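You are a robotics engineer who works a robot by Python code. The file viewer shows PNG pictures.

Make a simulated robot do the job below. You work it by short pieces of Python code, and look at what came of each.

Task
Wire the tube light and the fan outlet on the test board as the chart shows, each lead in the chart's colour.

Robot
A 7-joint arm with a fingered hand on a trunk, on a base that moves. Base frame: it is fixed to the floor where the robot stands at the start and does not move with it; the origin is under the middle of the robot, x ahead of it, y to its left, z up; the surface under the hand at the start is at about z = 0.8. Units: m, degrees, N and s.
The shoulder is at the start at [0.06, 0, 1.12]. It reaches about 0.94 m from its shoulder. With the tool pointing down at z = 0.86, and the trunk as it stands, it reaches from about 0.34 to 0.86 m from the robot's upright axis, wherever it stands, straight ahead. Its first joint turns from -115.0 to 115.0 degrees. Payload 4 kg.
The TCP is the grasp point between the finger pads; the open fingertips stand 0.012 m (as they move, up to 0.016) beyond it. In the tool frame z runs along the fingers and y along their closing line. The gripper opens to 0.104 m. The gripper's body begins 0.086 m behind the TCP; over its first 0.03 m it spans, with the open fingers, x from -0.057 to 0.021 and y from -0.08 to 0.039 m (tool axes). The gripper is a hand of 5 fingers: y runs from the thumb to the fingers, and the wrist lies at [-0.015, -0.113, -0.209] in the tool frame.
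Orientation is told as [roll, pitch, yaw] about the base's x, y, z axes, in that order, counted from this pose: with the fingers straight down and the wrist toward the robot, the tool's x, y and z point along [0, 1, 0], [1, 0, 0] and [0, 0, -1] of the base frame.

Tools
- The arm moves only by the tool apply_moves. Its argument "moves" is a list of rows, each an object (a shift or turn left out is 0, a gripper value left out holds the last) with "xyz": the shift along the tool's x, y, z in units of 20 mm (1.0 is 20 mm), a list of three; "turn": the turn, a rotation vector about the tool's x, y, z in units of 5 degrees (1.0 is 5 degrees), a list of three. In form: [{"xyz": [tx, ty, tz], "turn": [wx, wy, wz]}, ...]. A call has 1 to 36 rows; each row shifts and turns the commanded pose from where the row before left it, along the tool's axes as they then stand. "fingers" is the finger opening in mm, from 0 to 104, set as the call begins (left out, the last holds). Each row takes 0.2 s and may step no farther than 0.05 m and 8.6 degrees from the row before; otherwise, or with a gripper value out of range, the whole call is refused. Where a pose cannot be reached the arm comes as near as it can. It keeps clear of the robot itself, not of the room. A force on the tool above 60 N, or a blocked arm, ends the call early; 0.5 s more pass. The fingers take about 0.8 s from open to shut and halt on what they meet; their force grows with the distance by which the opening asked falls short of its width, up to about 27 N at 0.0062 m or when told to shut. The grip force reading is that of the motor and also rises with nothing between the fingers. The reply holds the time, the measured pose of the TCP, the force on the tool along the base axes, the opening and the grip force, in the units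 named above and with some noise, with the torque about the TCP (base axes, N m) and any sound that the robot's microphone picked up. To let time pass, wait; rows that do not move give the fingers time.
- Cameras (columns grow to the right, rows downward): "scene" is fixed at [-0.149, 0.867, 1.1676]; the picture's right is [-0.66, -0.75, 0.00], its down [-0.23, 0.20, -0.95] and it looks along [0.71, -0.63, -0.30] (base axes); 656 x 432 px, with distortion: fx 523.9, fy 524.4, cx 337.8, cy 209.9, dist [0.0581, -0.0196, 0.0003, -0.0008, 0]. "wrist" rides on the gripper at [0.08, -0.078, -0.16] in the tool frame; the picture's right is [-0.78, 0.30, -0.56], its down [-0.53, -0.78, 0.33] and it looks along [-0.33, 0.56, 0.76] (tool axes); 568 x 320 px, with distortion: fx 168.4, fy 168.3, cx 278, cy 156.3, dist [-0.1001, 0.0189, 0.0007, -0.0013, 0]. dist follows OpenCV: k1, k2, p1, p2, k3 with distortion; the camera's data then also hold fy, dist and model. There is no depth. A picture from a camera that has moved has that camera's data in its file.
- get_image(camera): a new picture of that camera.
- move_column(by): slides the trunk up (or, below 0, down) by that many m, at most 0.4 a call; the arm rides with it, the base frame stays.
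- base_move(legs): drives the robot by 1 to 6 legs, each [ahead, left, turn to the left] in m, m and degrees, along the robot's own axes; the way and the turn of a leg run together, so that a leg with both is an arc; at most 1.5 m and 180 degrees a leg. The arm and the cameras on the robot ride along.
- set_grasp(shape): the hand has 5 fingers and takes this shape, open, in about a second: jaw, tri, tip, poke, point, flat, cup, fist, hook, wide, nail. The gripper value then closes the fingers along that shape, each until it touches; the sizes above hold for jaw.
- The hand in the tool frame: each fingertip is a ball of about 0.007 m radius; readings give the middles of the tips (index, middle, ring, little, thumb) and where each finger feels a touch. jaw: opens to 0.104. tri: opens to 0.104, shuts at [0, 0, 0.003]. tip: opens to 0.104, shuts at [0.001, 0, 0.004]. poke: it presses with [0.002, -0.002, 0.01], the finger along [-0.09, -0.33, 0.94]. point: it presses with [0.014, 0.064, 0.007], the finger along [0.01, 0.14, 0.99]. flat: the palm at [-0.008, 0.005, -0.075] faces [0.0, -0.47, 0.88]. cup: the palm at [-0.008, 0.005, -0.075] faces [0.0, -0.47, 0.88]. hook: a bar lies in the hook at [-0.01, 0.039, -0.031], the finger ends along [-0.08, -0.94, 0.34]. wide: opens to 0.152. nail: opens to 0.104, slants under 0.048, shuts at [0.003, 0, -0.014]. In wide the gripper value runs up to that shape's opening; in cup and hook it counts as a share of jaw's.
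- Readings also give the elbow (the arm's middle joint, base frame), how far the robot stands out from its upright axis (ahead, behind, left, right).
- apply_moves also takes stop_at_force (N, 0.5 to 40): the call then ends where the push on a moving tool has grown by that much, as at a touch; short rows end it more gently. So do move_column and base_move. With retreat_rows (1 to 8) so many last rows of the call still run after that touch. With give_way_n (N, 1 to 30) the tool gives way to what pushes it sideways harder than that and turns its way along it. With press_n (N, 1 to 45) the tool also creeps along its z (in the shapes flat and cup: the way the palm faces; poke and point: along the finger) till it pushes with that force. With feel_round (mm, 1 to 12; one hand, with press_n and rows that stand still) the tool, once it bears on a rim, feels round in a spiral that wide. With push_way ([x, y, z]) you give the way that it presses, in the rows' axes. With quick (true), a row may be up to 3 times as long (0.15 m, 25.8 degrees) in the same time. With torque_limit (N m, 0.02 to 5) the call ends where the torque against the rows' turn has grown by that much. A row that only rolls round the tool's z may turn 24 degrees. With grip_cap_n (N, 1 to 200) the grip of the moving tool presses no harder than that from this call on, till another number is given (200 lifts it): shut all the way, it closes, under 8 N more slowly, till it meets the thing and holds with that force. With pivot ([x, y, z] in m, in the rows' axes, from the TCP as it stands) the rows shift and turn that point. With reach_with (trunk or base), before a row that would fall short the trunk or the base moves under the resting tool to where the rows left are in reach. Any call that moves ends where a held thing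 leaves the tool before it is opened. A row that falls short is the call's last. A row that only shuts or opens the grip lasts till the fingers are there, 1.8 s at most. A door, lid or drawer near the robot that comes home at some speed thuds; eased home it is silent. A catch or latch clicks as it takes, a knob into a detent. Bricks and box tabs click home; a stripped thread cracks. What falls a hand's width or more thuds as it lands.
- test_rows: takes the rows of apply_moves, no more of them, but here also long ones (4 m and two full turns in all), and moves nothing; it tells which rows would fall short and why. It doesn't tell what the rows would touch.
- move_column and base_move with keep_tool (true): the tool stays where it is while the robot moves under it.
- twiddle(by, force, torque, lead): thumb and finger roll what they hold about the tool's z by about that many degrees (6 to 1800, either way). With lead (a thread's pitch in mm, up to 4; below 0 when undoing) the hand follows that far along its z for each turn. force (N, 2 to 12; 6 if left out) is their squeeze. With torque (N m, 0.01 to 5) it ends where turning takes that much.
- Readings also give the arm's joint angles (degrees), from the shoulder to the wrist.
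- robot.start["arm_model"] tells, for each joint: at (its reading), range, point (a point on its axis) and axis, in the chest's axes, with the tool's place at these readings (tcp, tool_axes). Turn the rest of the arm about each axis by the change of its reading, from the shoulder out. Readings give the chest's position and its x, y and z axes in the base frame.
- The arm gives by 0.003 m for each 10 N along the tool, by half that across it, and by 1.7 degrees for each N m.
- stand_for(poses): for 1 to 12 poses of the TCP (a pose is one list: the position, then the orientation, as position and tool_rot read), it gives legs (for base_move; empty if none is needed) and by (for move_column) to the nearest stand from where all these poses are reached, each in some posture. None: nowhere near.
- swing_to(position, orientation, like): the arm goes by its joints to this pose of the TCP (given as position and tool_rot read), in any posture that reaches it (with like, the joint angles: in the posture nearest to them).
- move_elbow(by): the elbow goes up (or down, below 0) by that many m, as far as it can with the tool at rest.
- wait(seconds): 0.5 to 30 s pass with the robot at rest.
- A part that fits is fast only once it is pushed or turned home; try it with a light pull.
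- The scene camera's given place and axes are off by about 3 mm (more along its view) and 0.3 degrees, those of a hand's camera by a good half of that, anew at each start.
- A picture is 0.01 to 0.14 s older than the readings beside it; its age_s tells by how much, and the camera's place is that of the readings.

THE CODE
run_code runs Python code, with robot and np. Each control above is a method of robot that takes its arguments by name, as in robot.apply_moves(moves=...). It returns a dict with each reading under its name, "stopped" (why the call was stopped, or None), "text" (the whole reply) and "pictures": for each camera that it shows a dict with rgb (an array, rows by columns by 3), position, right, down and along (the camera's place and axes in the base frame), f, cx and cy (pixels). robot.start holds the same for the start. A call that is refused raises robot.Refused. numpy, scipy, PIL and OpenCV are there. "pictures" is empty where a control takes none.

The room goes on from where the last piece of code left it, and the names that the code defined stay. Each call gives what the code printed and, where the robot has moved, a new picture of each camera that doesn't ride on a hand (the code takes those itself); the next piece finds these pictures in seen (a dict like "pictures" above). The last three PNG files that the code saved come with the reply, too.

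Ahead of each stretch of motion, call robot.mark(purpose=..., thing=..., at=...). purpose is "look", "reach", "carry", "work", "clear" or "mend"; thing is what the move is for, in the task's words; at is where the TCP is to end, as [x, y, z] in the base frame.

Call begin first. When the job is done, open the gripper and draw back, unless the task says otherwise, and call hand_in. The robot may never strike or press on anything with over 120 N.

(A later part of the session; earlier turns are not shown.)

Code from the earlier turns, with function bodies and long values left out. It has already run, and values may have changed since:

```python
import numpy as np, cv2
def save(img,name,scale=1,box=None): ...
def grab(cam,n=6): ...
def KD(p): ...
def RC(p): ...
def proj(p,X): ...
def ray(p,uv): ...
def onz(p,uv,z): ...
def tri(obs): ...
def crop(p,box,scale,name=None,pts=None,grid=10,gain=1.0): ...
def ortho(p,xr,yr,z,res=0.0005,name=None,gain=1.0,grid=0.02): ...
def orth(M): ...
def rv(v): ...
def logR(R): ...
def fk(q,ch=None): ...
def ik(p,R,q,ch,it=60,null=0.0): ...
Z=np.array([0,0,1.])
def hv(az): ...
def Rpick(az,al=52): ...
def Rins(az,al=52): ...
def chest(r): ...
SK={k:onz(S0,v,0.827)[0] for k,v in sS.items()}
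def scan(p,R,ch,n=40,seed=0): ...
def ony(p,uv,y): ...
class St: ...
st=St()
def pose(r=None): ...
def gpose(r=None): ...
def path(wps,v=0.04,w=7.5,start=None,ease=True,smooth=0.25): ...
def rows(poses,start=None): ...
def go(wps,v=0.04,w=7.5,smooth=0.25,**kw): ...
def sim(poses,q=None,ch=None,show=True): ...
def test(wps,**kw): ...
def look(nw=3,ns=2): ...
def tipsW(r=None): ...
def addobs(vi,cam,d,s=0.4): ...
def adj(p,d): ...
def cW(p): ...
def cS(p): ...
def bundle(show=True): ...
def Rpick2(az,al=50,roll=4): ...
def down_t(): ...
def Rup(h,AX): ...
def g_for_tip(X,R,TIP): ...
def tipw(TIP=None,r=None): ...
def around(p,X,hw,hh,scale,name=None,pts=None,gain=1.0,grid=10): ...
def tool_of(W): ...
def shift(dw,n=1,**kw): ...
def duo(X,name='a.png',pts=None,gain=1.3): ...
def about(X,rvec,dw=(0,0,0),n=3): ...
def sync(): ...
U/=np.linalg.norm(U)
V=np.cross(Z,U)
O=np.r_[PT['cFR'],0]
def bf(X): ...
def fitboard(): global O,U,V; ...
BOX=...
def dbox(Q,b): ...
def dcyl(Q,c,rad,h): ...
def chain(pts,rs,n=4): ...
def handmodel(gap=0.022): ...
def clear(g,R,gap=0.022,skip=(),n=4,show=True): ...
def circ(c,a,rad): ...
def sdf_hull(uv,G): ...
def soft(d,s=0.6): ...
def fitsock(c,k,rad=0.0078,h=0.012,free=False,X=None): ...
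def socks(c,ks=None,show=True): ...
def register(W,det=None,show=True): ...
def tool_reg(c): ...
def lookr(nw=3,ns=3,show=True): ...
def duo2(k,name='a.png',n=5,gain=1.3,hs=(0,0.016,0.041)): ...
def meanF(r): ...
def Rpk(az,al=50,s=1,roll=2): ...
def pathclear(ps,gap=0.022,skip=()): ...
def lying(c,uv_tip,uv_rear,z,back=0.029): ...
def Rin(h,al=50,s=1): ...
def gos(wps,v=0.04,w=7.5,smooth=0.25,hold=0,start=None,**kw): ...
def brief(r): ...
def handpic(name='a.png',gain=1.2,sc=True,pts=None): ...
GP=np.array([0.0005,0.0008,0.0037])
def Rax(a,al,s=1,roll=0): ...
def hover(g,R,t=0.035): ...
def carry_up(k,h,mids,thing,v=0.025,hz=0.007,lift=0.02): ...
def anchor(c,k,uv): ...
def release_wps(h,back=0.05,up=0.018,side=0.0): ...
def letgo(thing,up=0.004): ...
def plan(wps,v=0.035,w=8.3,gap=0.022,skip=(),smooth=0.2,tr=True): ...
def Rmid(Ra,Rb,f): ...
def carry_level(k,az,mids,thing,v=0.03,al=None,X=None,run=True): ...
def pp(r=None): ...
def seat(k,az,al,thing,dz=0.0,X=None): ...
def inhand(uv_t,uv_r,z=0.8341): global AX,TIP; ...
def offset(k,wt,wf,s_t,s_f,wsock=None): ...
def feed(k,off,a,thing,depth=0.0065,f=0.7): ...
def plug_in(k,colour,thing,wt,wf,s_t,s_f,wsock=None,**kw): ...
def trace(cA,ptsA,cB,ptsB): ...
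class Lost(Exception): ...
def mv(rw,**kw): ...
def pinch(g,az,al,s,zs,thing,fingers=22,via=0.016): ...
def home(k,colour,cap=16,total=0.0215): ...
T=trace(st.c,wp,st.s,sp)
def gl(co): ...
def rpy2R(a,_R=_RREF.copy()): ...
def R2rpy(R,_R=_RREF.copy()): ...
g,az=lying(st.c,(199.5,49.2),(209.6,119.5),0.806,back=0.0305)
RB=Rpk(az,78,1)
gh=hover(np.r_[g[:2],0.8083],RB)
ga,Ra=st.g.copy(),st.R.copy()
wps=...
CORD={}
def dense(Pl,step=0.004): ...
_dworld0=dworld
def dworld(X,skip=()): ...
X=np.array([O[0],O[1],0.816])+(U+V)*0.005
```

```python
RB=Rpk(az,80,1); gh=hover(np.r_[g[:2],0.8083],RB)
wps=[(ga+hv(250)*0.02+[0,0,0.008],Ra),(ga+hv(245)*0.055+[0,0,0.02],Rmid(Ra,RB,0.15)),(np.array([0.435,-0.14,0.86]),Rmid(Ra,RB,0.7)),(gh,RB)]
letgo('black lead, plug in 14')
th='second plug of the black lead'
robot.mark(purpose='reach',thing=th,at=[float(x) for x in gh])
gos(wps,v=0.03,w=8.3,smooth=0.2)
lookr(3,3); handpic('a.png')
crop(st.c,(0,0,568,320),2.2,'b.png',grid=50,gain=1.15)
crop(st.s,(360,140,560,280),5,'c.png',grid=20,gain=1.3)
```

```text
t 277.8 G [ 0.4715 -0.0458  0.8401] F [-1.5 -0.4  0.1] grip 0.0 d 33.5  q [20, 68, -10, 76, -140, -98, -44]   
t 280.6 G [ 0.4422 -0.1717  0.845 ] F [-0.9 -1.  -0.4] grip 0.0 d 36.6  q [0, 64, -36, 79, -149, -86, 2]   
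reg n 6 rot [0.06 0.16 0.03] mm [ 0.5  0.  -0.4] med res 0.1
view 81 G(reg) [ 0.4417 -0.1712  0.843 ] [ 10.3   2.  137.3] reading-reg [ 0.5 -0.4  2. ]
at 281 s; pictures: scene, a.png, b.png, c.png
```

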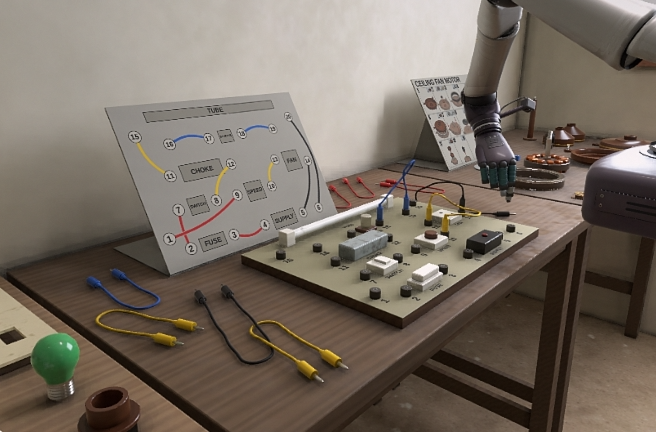

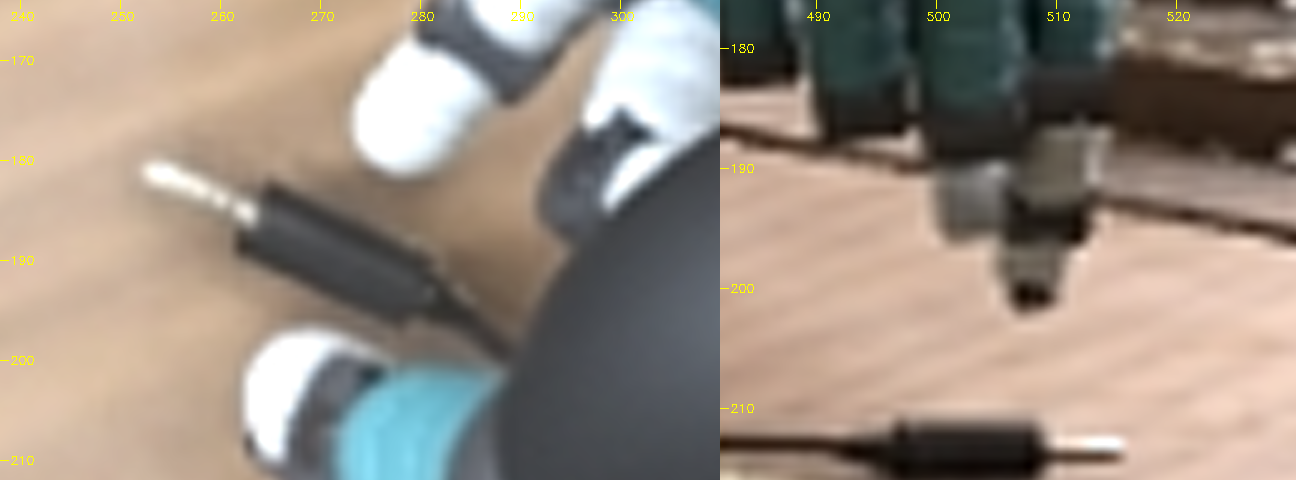

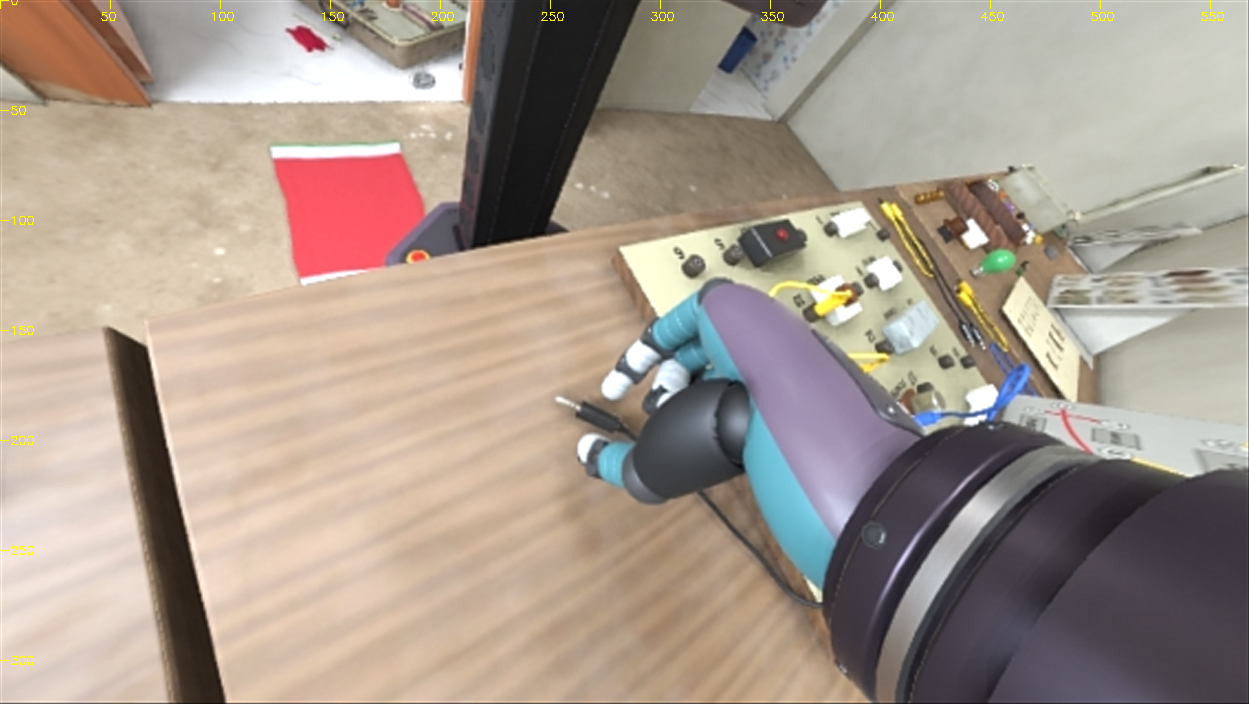

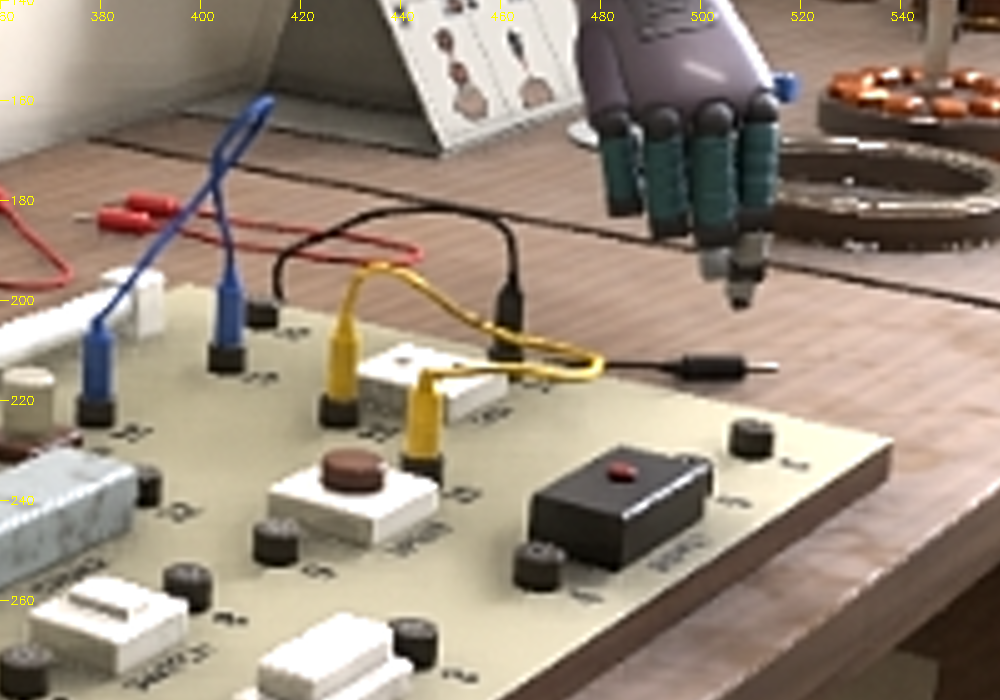

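```python
g,az=lying(st.c,(252.2,180.7),(279.3,193.2),0.806,back=0.0305)
print(tri([(st.c,(252.2,180.7)),(st.s,(515.7,213.4))]))
r=pinch(g,az,80,1,0.800,th)
print(r['touch'])
lookr(3,3); handpic('a.png')
wps=carry_level(6,262,[((0.39,-0.11,0.858),243)],th,run=False)
plan(wps+[(SK[6]+[0,0,0.006],Rpk(262,53,1))],gap=0.012,skip=('s6',),smooth=0.1);
```

```text
az 228.6 len 41.9 pinch [ 0.4396 -0.1569  0.806 ]
(array([ 0.4189, -0.1797,  0.8049]), [array([-0.01, -0.01]), array([-0.01, -0.  ])])
t 281.9 G [ 0.4379 -0.1565  0.8094] F [0.4 0.  0.4] grip 0.0 d 36.6  q [-1, 67, -34, 80, -147, -82, 2]   
t 283.5 G [ 0.4381 -0.1566  0.8097] F [-0.1 -0.3  0.2] grip 4.8 d 21.5 touch IT q [-1, 67, -34, 80, -147, -82, 2]   
[[0.001, 0.006, 0.0048], None, None, None, [0.0001, -0.0045, 0.0052]]
reg n 5 rot [ 0.15  0.16 -0.05] mm [ 0.3 -0.7 -0.5] med res 0.06
view 82 G(reg) [ 0.4384 -0.1565  0.8079] [ 10.    1.9 138.8] reading-reg [-0.2 -0.1  1.8]
sim n 8 end [ -47.   70.  -62.  109. -133.  -80.  -31.    0.] min [ -47.   66.  -62.   80. -143.  -87.  -31.    0.] max [  -4.   70.  -40.  109. -133.  -80.   -1.    0.]
path clearance [(10.3, 'tips', 's6', 6), (19.0, 'tips', 's6', 5), (26.3, 'tips', 's6', 4)]
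sim n 10 end [ -60.   88.  -67.  102. -133.  -87.  -10.    0.] min [ -60.   65.  -67.   80. -143.  -87.  -28.    0.] max [  -4.   88.  -40.  109. -133.  -79.   -1.    0.]
path clearance [(6.0, 'curl', 'supply', 9), (10.2, 'curl', 'supply', 8), (19.9, 'curl', 'supply', 7)]
every row is in reach
at 284 s; pictures: scene, a.png
```

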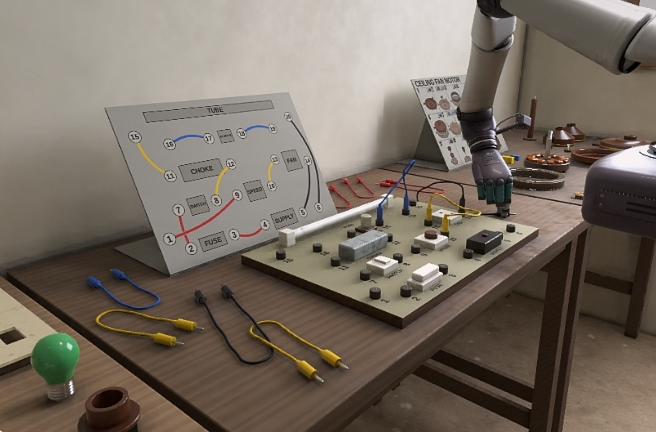

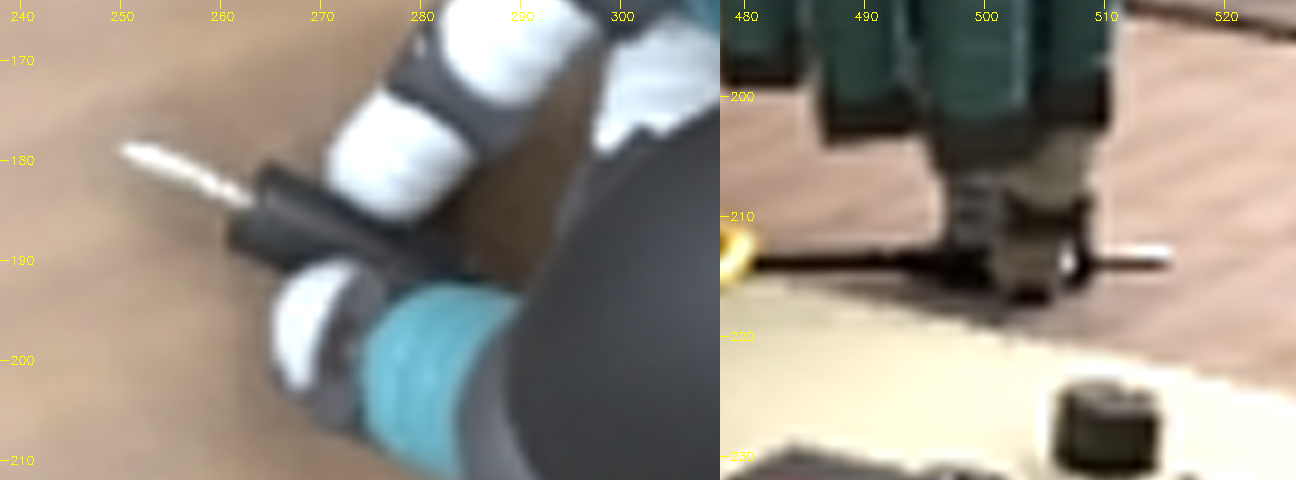

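```python
carry_level(6,262,[((0.39,-0.11,0.858),243)],th)
lookr(3,3); handpic('a.png')
crop(st.c,(0,0,568,320),2.2,'b.png',grid=50,gain=1.15)
crop(st.s,(360,140,560,280),5,'c.png',grid=20,gain=1.3)
```

```text
sim n 8 end [ -47.   70.  -62.  109. -133.  -80.  -31.    0.] min [ -47.   66.  -62.   80. -143.  -87.  -31.    0.] max [  -4.   70.  -40.  109. -133.  -80.   -1.    0.]
path clearance [(10.3, 'tips', 's6', 6), (19.0, 'tips', 's6', 5), (26.3, 'tips', 's6', 4)]
t 284.7 G [ 0.4385 -0.1569  0.8201] F [ 0.1 -0.4  0.3] grip 5.2 d 21.5 touch IT q [-1, 66, -35, 81, -148, -82, 2]   
t 286.6 G [ 0.347  -0.0377  0.8472] F [-0.1 -0.3 -0.8] grip 5.3 d 22.4 touch IT q [-37, 57, -47, 109, -148, -70, -19]   
register: few sockets []
view 83 G(reg) [ 0.3481 -0.0385  0.8458] [ 10.2   1.9 172.1] reading-reg [-1.1  0.8  1.4]
at 287 s; pictures: scene, a.png, b.png, c.png
```

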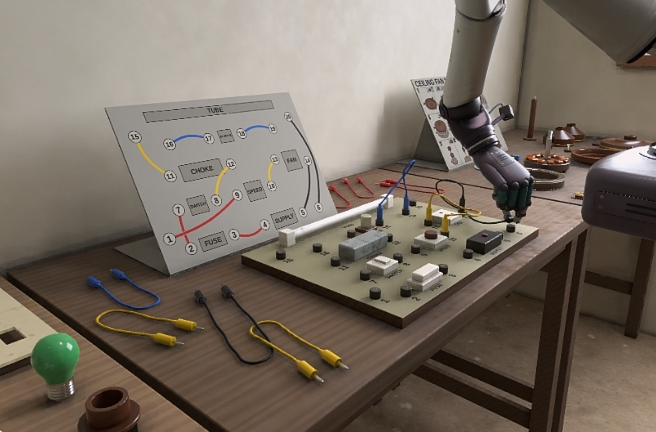

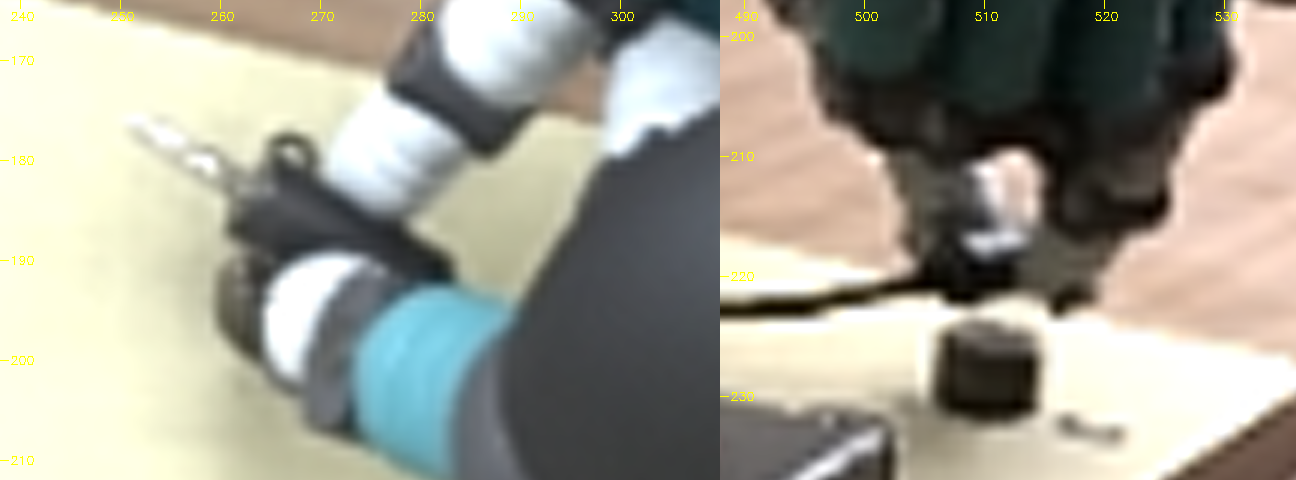

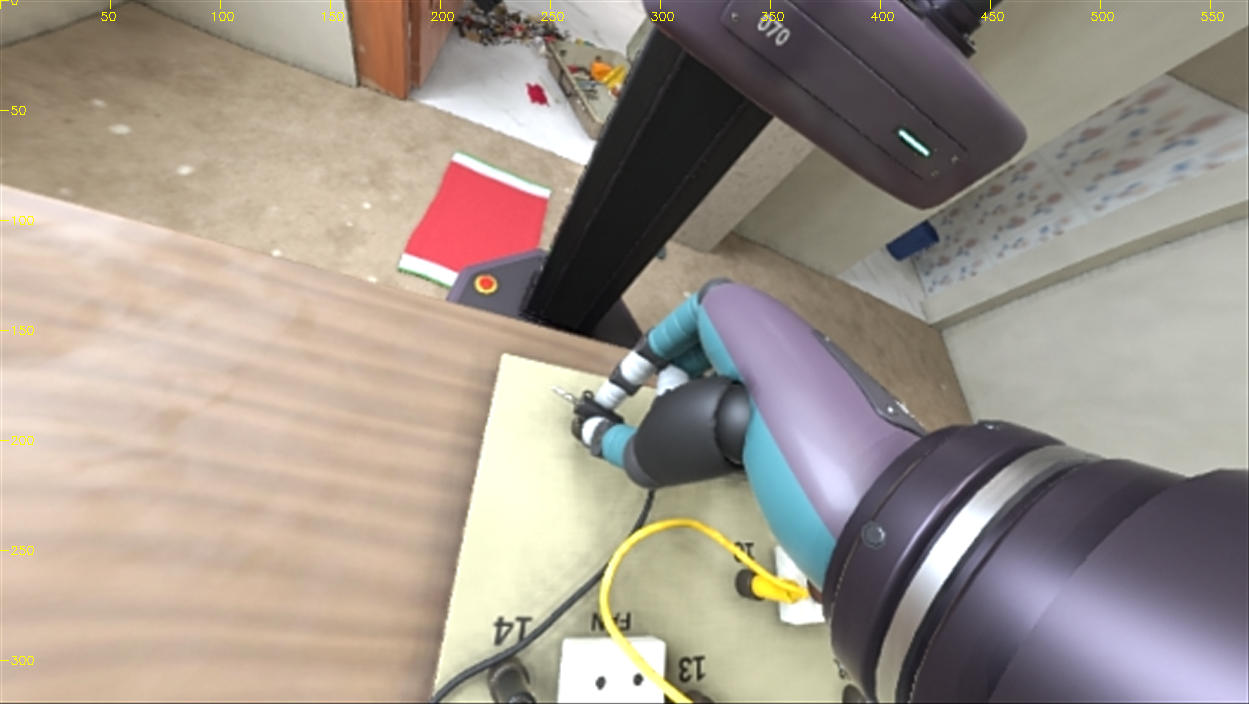

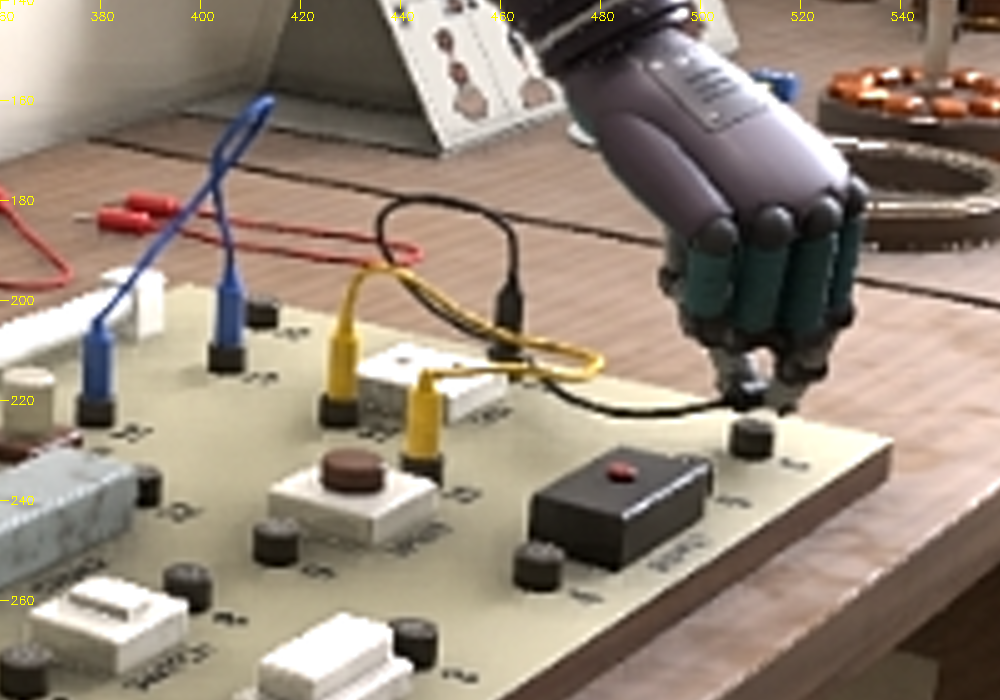

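```python
seat(6,262,53,th,dz=0.0003)
```

```text
t 288.0 G [ 0.3507 -0.0361  0.8385] F [-0.1 -0.3  5.8] grip 5.0 d 22.4 touch IT q [-36, 58, -46, 109, -147, -70, -19]   
t 289.4 G [ 0.3498 -0.0362  0.8352] F [-0.4  0.4  1.7] grip 1.7 d 21.8 touch IT q [-52, 73, -53, 102, -149, -76, 3]   
register: few sockets []
view 84 G(reg) [ 0.3496 -0.0368  0.8339] [ 36.8   2.  171.9] reading-reg [0.2 0.6 1.3]
pinch above the plug axis, mm: -0.2 pp [ 0.0001 -0.0005  0.0036]
at 289 s; pictures: scene, a.png
```

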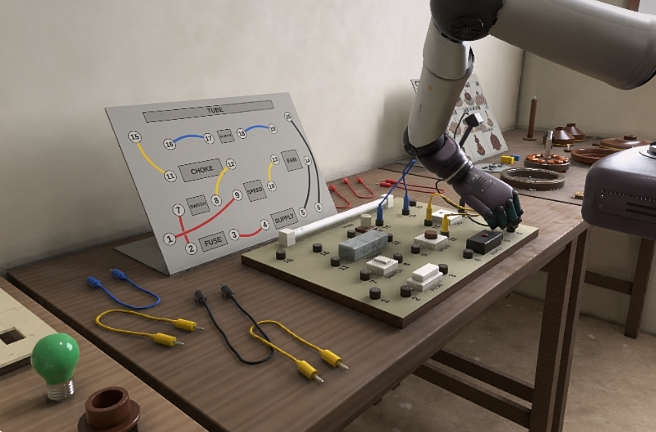

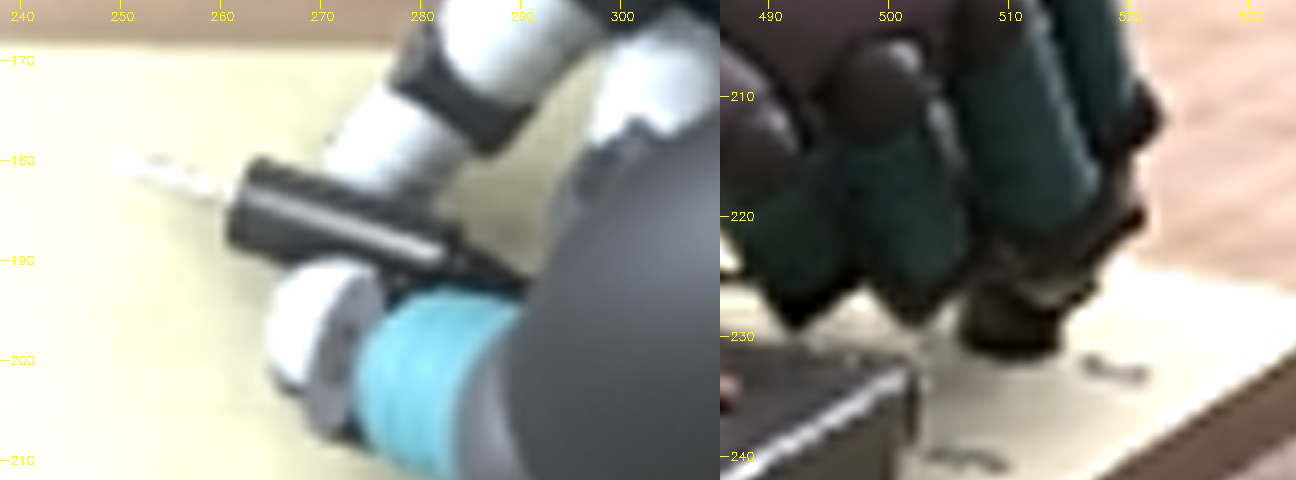

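```python
r=mv([{'xyz':[0,0,0]}]*1,fingers=0,grip_cap_n=6)
inhand((249.6,179.7),(282.6,189.4))
wps=carry_up(5,260,[((0.347,-0.02,0.872),0.4)],th,lift=0.015)
t_=robot.test_rows(moves=rows(path(wps,v=0.025,w=8,start=(st.g,st.R),smooth=0.15),start=(st.g,st.R)))['text'].split('\n')[0]; print(t_)
if t_.startswith('every'):
    gos(wps,v=0.025,w=8,smooth=0.15)
    duo2(5,hs=(0,0.007,0.023,0.048),gain=1.1)
    crop(st.c,(0,0,568,320),2.2,'b.png',grid=50,gain=1.15)
    crop(st.s,(360,140,560,280),5,'c.png',grid=20,gain=1.3)
```

```text
t 290.2 G [ 0.3498 -0.0362  0.8352] F [-0.1  0.4  2.3] grip 6.3 d 20.8 touch IT q [-52, 73, -53, 102, -149, -76, 3]   
TIP [0.0257 0.0025 0.0223] AX [0.8007 0.019  0.5987] len 0.04126187165770348
sim n 13 end [  -6.   60.  -36.  107. -130.  -95.  -76.    0.] min [ -54.   58.  -63.  103. -145.  -96.  -76.    0.] max [  -6.   76.  -36.  112. -129.  -79.   -2.    0.]
path clearance [(19.0, 'tips', 's6', 0), (24.6, 'tips', 's6', 1), (24.9, 'tips', 'supply', 11)]
[(12.5, 'tips', 'supply'), (20.6, 'thumb', 'y1013'), (21.6, 'index', 'supply'), (23.0, 'index', 'board')]
every row is in reach
t 293.3 G [0.3429 0.0166 0.8669] F [-0.2 -0.2 -0.9] grip 6.2 d 19.9 touch IT q [-4, 59, -34, 108, -132, -93, -74]   
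reg n 2 rot [-0.    0.1  -0.07] mm [-0.2 -0.6 -0.4] med res 0.29
view 85 G(reg) [0.3439 0.0166 0.8661] [-53.5   1.3 169.8] reading-reg [-0.9 -0.   0.8]
at 293 s; pictures: scene, a.png, b.png, c.png
```

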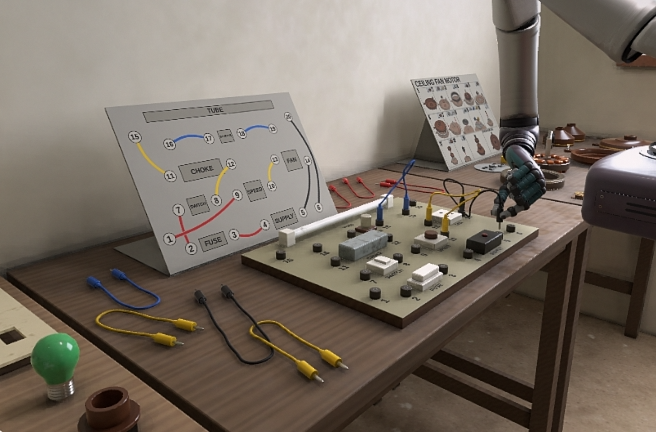

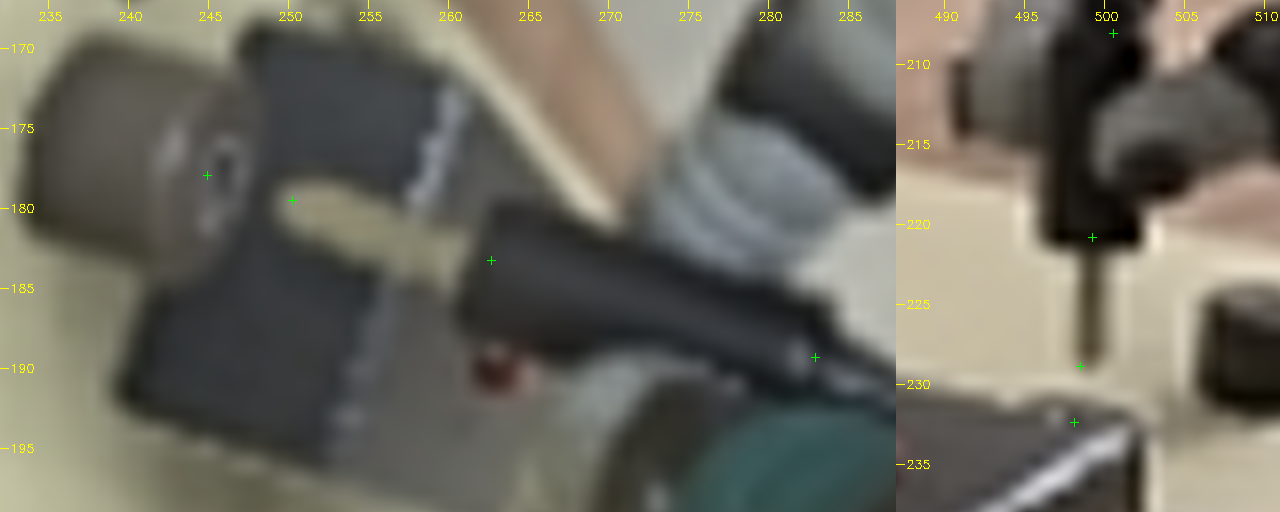

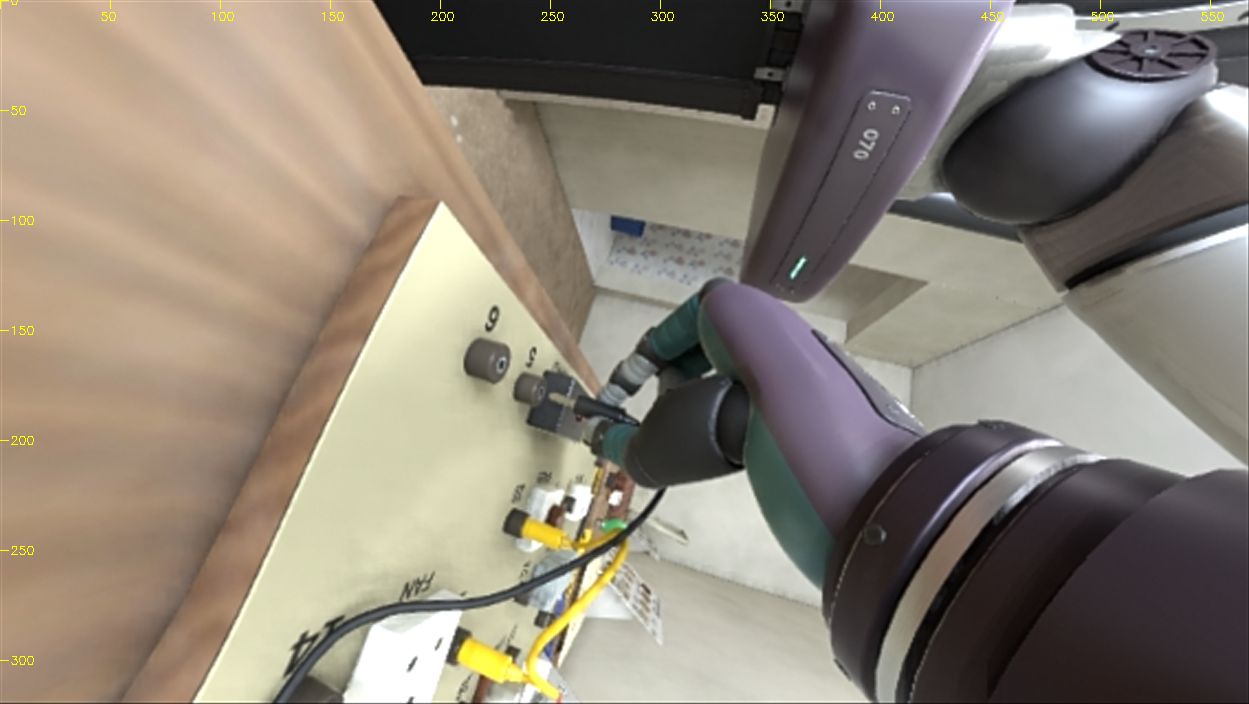

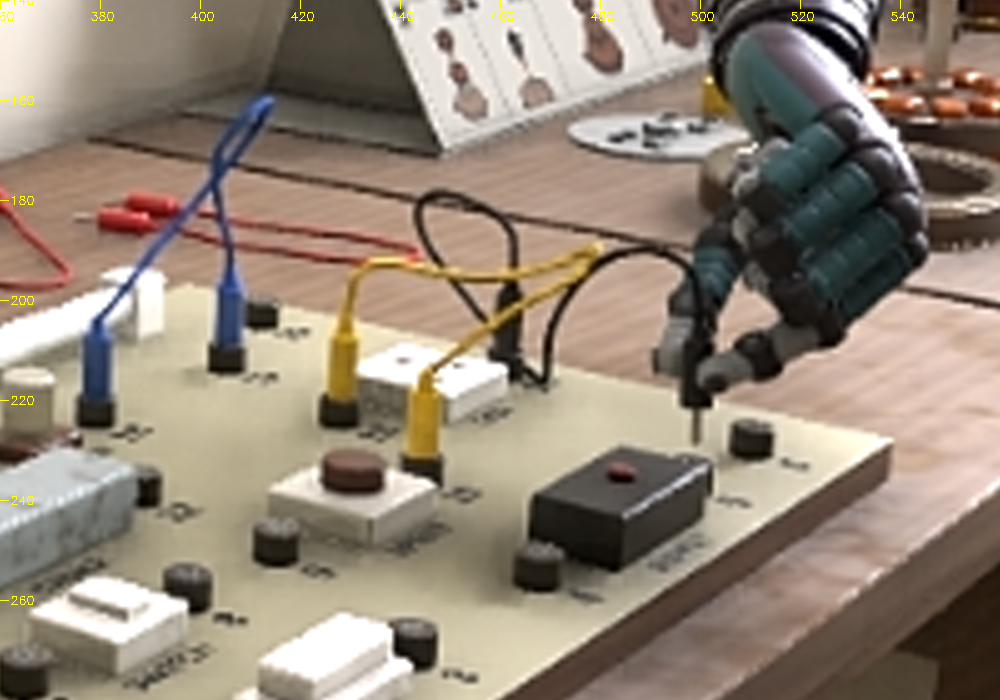

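```python
def home(k,colour,cap=16,total=0.023):
    mv([{'xyz':[0,0,0]}],fingers=0,grip_cap_n=cap)
    r=mv(shift([0,0,-(total-st.depth)],7)+[{'xyz':[0,0,0]}]*2); st.depth=total
    if 'snap' in r['text']: st.plugged[k]=colour
    return r
plug_in(5,'black',th,(249.6,179.6),(262.0,183.6),(499.0,229.0),(499.2,221.0),wsock=(245.3,177.9))
print(st.plugged)
crop(st.s,(360,140,560,280),5,'c.png',grid=20,gain=1.3)
```

```text
tip mm [ 0.6 -2.1  6.4] [array([-0.04, -0.36]), array([-0.21, -0.12])] lean [1.3 3.3] len 15.9
t 295.1 G [0.3424 0.0179 0.8559] F [-0.4 -0.2  3.5] grip 6.2 d 20.8 touch IT q [-2, 61, -32, 107, -131, -93, -76]   
t 295.8 G [0.3422 0.018  0.8556] F [-0.8  0.2  2.7] grip 16.0 d 19.3 touch IT q [-2, 61, -32, 107, -131, -93, -76]   
t 298.0 G [0.3433 0.0164 0.8416] F [-0.3 -0.6 15.4] grip 15.9 d 19.4 touch IT q [-1, 63, -31, 106, -130, -92, -77] heard: snap  
register: few sockets [17]
reg n 1 rot [ 0.06  0.02 -0.  ] mm [ 0.1 -0.2  0.2] med res 0.03
view 86 G(reg) [0.3426 0.0168 0.8411] [-55.8   1.4 169.6] reading-reg [ 0.7 -0.5  0.5]
{19: 'blue', 18: 'blue', 13: 'yellow', 10: 'yellow', 14: 'black', 5: 'black'}
at 298 s; pictures: scene, a.png, c.png
```

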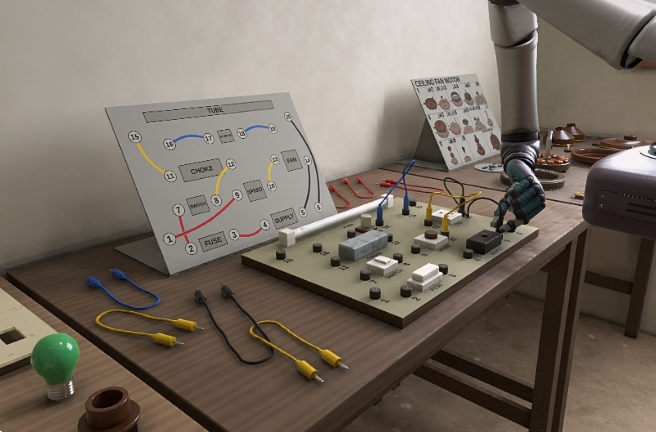

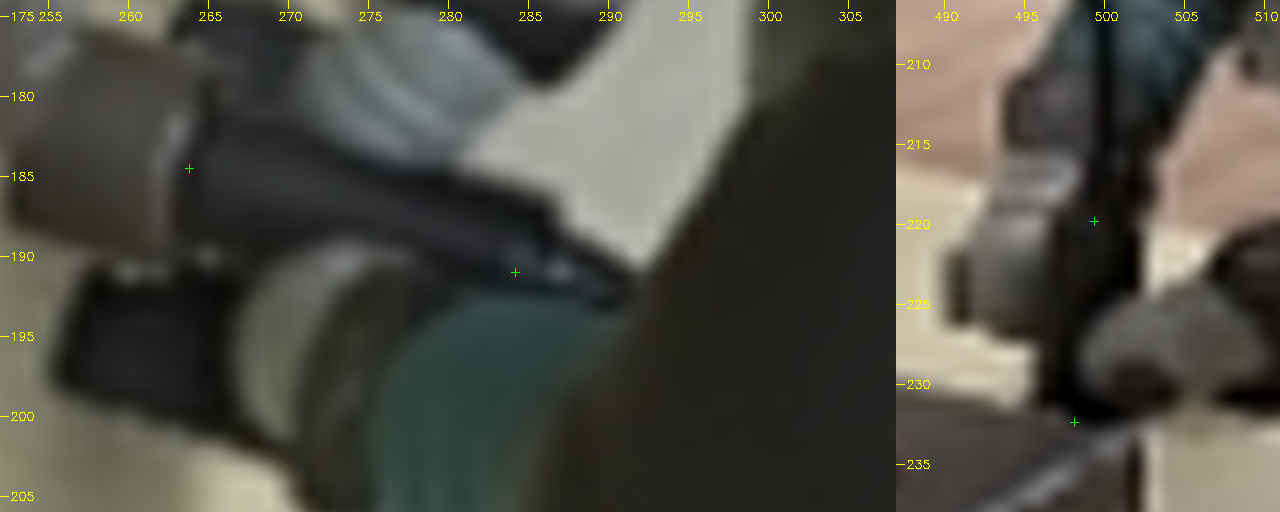

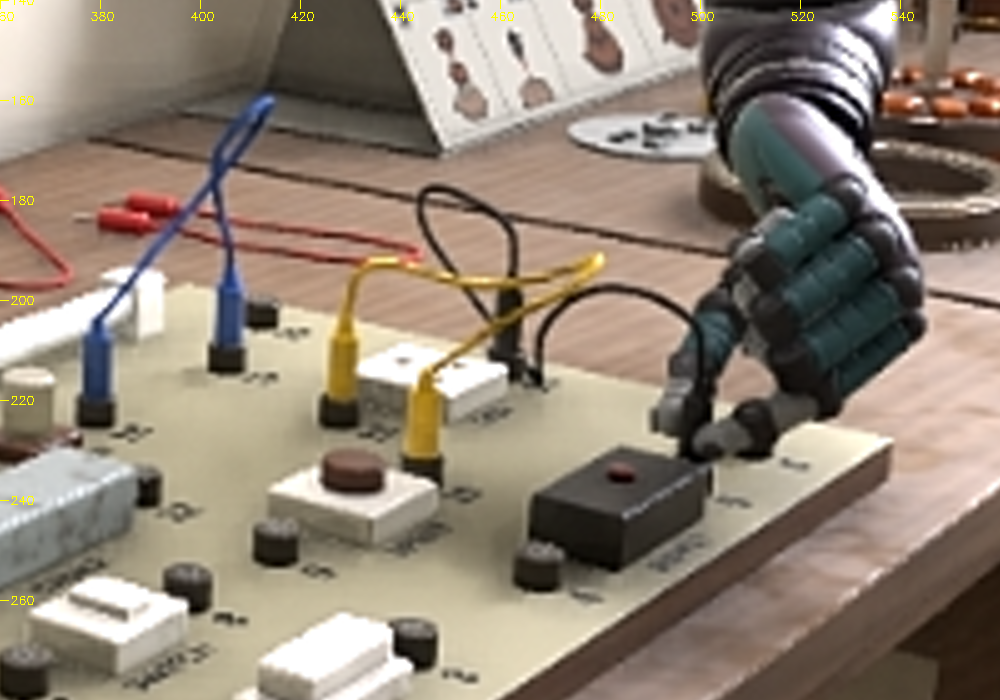

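```python
Sx=cS(grab('scene',10))
ortho(Sx,(0.2,0.78),(0.28,0.82),0.804,res=0.0006,name='a.png',gain=1.5,grid=0.04)
crop(Sx,(70,250,370,400),4.2,'b.png',grid=20,gain=1.5)
crop(Sx,(225,305,315,375),12,'c.png',grid=10,gain=1.8)
```

```text
at 298 s; pictures: a.png, b.png, c.png
```

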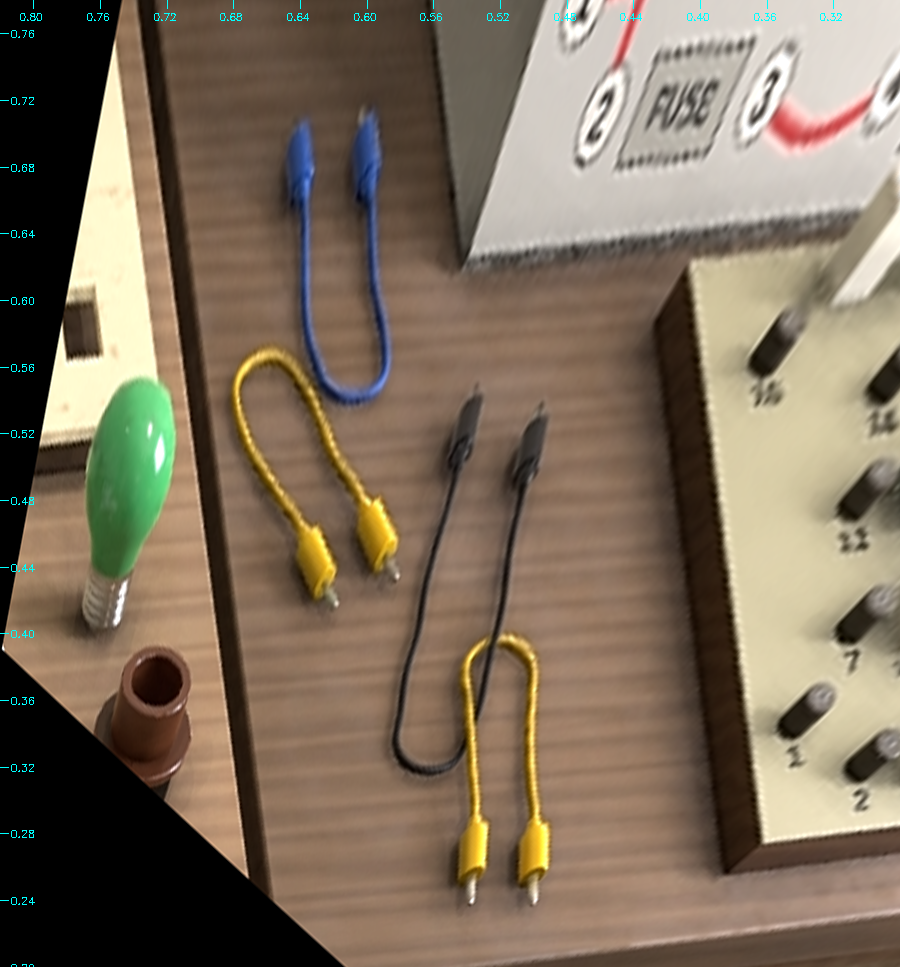

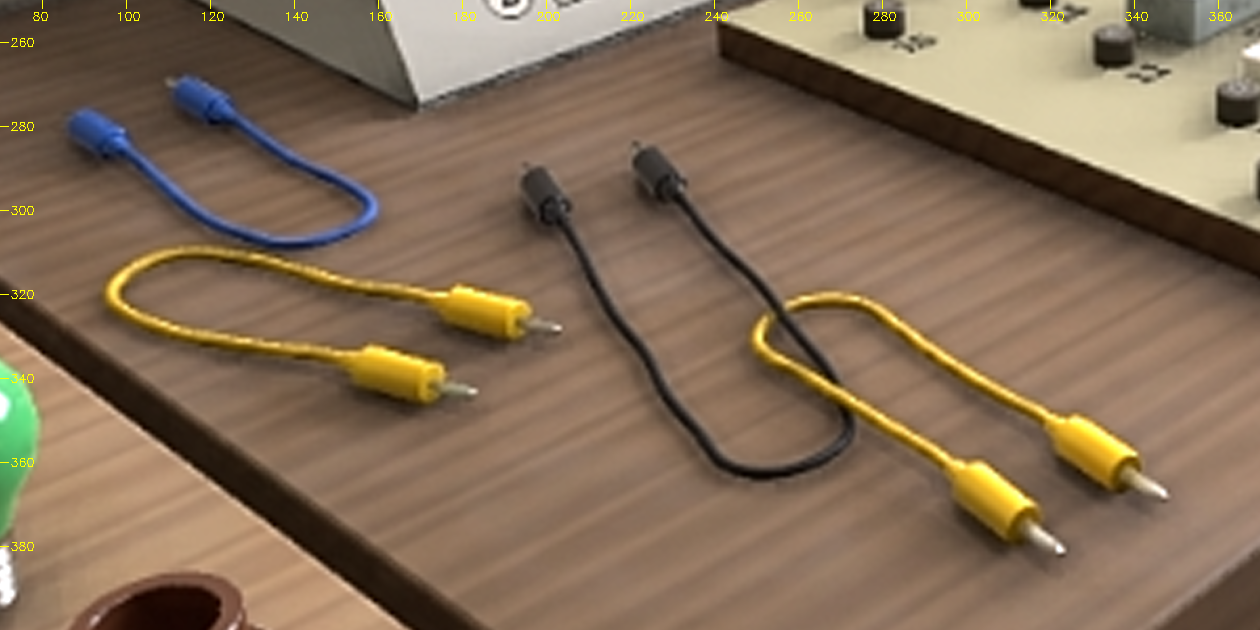

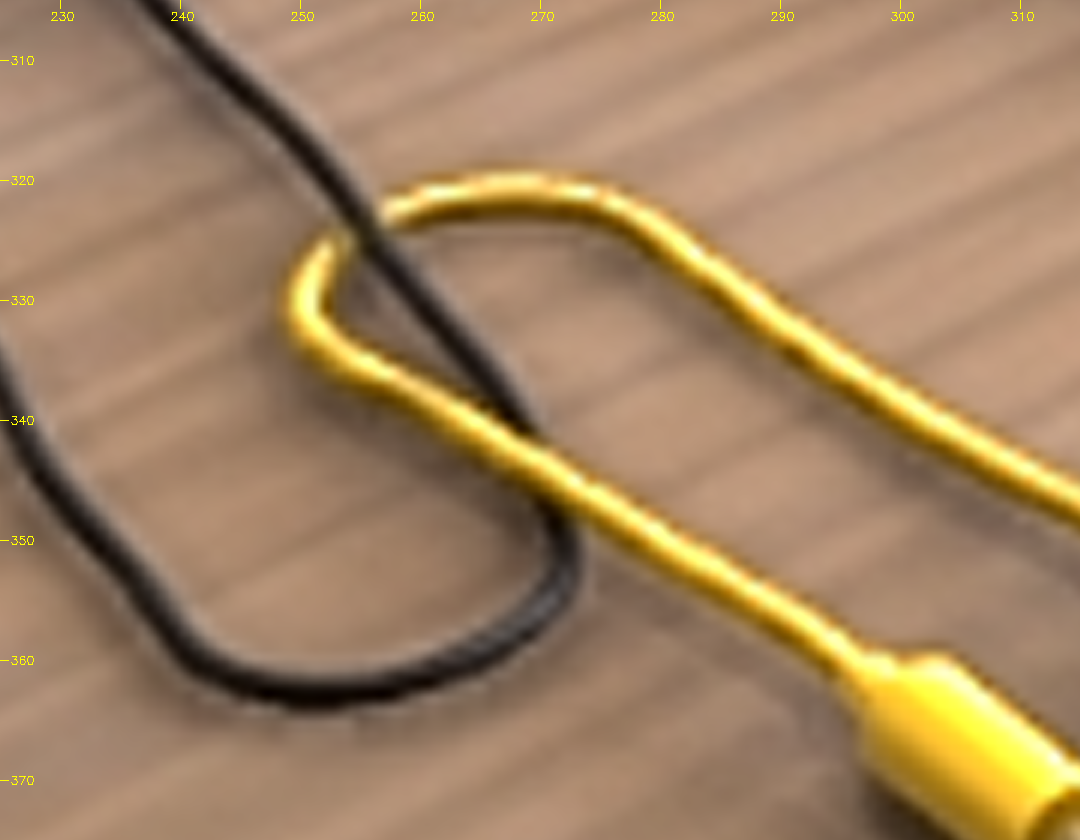

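```python
print(chest(st.r))
def chs(x,y,hd=0,dz=0): return (np.array([x,y,1.1205+dz]),rv(Z*np.radians(hd)))
def sc(g,R,ch,n=14): return [np.round(q).astype(int).tolist() for q in scan(np.array(g)-R@GP,R,ch,n=n)]
gK,azK=lying(Sx,(220.8,283.6),(228.0,293.6),0.806,back=0.0305)
for y0 in (0.2,0.3):
    ch=chs(0,y0); print('base y',y0)
    print(' pick black',sc(np.r_[gK[:2],0.808],Rpk(350,78,1),ch))
    print(' seat 11 az300',sc(SK[11]+[0,0,0.006],Rpk(300,52,1),ch))
    print(' ins 6 h240',sc(SK[6]+[0,0,0.014],Rin(240,52,1),ch))
for k in (15,11,7,1):
    for az_ in (270,300,330,350):
        print(k,az_,end=' '); clear(SK[k]+[0,0,0.006],Rpk(az_,52,1),0.012,skip=('s%d'%k,),n=2)
```

```text
(array([0.0005, 0.0008, 1.1199]), array([[ 1.    , -0.    ,  0.0009],
       [-0.    ,  1.    ,  0.0003],
       [-0.0009, -0.0003,  1.    ]]))
az 345.9 len 39.3 pinch [0.5064 0.5043 0.806 ]
base y 0.2
 pick black [[-78, 98, -83, 64, 58, 87, 122], [-78, 100, -87, 64, -119, -89, -59], [-30, 72, 31, 64, 124, -86, -4]]
 seat 11 az300 [[-18, 67, 29, 81, -47, 91, -131], [-78, 108, -90, 81, 60, 101, 157], [-78, 99, -80, 81, -130, -93, -18], [-16, 68, 31, 81, 131, -93, 50]]
 ins 6 h240 [[55, 66, 1, 77, 19, 96, 129], [37, 70, -28, 77, -142, -104, -66]]
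base y 0.3
 pick black [[-80, 103, -88, 82, 66, 82, 106], [-69, 73, -49, 82, 19, 60, 130], [-80, 104, -88, 82, -113, -82, -75], [-20, 64, 27, 82, 123, -75, -3]]
 seat 11 az300 [[-1, 65, 34, 93, -59, 89, -130], [-75, 111, -89, 93, 61, 91, 145], [-74, 103, -81, 93, -127, -84, -31], [-7, 62, 26, 93, 127, -84, 46]]
 ins 6 h240 [[66, 77, 14, 52, 5, 110, 135], [51, 78, -20, 52, -150, -114, -60]]
15 270 [(20.8, 'index', 'board'), (23.1, 'curl', 'board')]
15 300 [(20.8, 'index', 'board'), (20.9, 'curl', 'board')]
15 330 [(20.8, 'index', 'board'), (20.9, 'curl', 'board')]
15 350 [(20.8, 'index', 'board'), (20.9, 'curl', 'board')]
11 270 [(15.1, 'tips', 'choke'), (20.8, 'index', 'board')]
11 300 [(12.0, 'tips', 'choke'), (14.8, 'index', 'choke')]
11 330 [(3.4, 'index', 'choke'), (6.9, 'tips', 'choke')]
11 350 [(-2.1, 'index', 'choke'), (1.9, 'curl', 'switch')]
7 270 [(15.1, 'tips', 'switch'), (16.7, 'curl', 's1')]
7 300 [(9.0, 'curl', 's1'), (12.0, 'tips', 'switch')]
7 330 [(6.8, 'index', 'switch'), (6.9, 'tips', 'switch')]
7 350 [(3.3, 'index', 'switch'), (3.4, 'curl', 'fuse')]
1 270 [(20.8, 'index', 'board'), (24.4, 'thumb', 'board')]
1 300 [(20.8, 'index', 'board'), (20.8, 'tips', 's2')]
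1 330 [(15.9, 'index', 's2'), (18.9, 'tips', 's2')]
1 350 [(15.2, 'index', 's2'), (16.1, 'curl', 's2')]
at 298 s; pictures: none, as the robot has not moved
```

```python
def simw(wps,q,ch,v=0.035,w=8,smooth=0.15,step=4):
    ps=path(wps[1:],v=v,w=w,start=wps[0],smooth=smooth); o=sim(ps,q,ch,show=False)
    for row in list(o[::step])+[o[-1]]: print(np.round(row).astype(int).tolist())
    return o
gp=np.r_[gK[:2],0.808]
for bx,by in ((0.03,0.13),(0.03,0.18)):
    ch=chs(bx,by); print('base',bx,by); print(sc(gp,Rpk(346,78,1),ch,30)); print(sc(SK[15]+[0,0,0.006],Rpk(346,52,1),ch,30))
    for z_ in (1.3,1.38):
        for R_,nm in ((Rpk(346,52,1),'level'),(Rin(300,52,1),'up300'),(Rin(240,52,1),'up240')):
            print(z_,nm,sc((0.42,0.3,z_),R_,ch,16))
```

```text
base 0.03 0.13
[[-76, 92, -71, 50, 46, 91, 139], [-77, 96, -80, 50, -125, -95, -43], [-37, 79, 36, 50, 125, -95, 0]]
[[-26, 70, 36, 82, -77, 89, -150], [-91, 118, -101, 82, 71, 84, 131], [-92, 106, -87, 82, -124, -74, -44], [-34, 65, 23, 82, 113, -81, 27]]
1.3 level [[-101, 68, -129, 86, 23, 96, 99], [-95, 6, -45, 86, -42, 108, 161], [63, -12, 107, 86, -36, 103, 156], [-95, 74, -135, 87, -150, -100, -88], [-87, 6, -35, 86, 137, -108, -18], [68, -10, 115, 87, 141, -105, -22]]
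1.3 up300 []
1.3 up240 [[64, 56, 119, 94, -1, 75, -119], [-93, -4, -93, 94, -125, -99, 15], [-42, 1, -47, 94, -121, -103, 12]]
1.38 level [[-100, 55, -126, 72, 13, 102, 101], [-102, 10, -56, 72, -43, 114, 148], [68, -14, 107, 72, -37, 111, 144], [-92, 64, -137, 72, -154, -106, -89], [-100, 9, -53, 72, 137, -115, -31], [69, -13, 110, 72, 141, -112, -35]]
1.38 up300 []
1.38 up240 [[64, 46, 118, 80, 7, 83, -119], [-97, -8, -92, 81, -126, -103, 28], [-16, 1, -20, 81, -118, -110, 24]]
base 0.03 0.18
[[-21, 85, 62, 63, -79, 103, -172], [-80, 95, -78, 63, 54, 88, 129], [-81, 98, -83, 63, -121, -91, -52], [-32, 73, 34, 63, 126, -89, 2]]
[[-20, 67, 35, 90, -79, 86, -148], [-91, 121, -101, 90, 76, 82, 124], [-92, 105, -84, 90, -123, -67, -49], [-30, 62, 22, 90, 111, -76, 29]]
1.3 level [[-100, 67, -132, 93, 22, 90, 93], [35, -10, 75, 93, -39, 100, 154], [68, 3, 121, 93, -49, 109, 163], [-94, 73, -137, 93, -150, -94, -94], [21, -5, 66, 93, 137, -104, -22], [65, 4, 118, 93, 131, -109, -16]]
1.3 up300 []
1.3 up240 [[70, 58, 119, 93, 0, 81, -122], [-92, -9, -96, 93, -130, -103, 13], [35, 2, 23, 93, -124, -109, 8]]
1.38 level [[-100, 55, -131, 79, 13, 96, 95], [44, -11, 80, 79, -40, 108, 142], [-91, 64, -140, 79, -154, -100, -95], [42, -9, 81, 79, 138, -109, -37]]
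1.38 up300 []
1.38 up240 [[69, 47, 119, 79, 8, 89, -121], [-95, -11, -94, 79, -129, -108, 27], [84, 21, 97, 79, -139, -101, 33]]
at 298 s; pictures: none, as the robot has not moved
```

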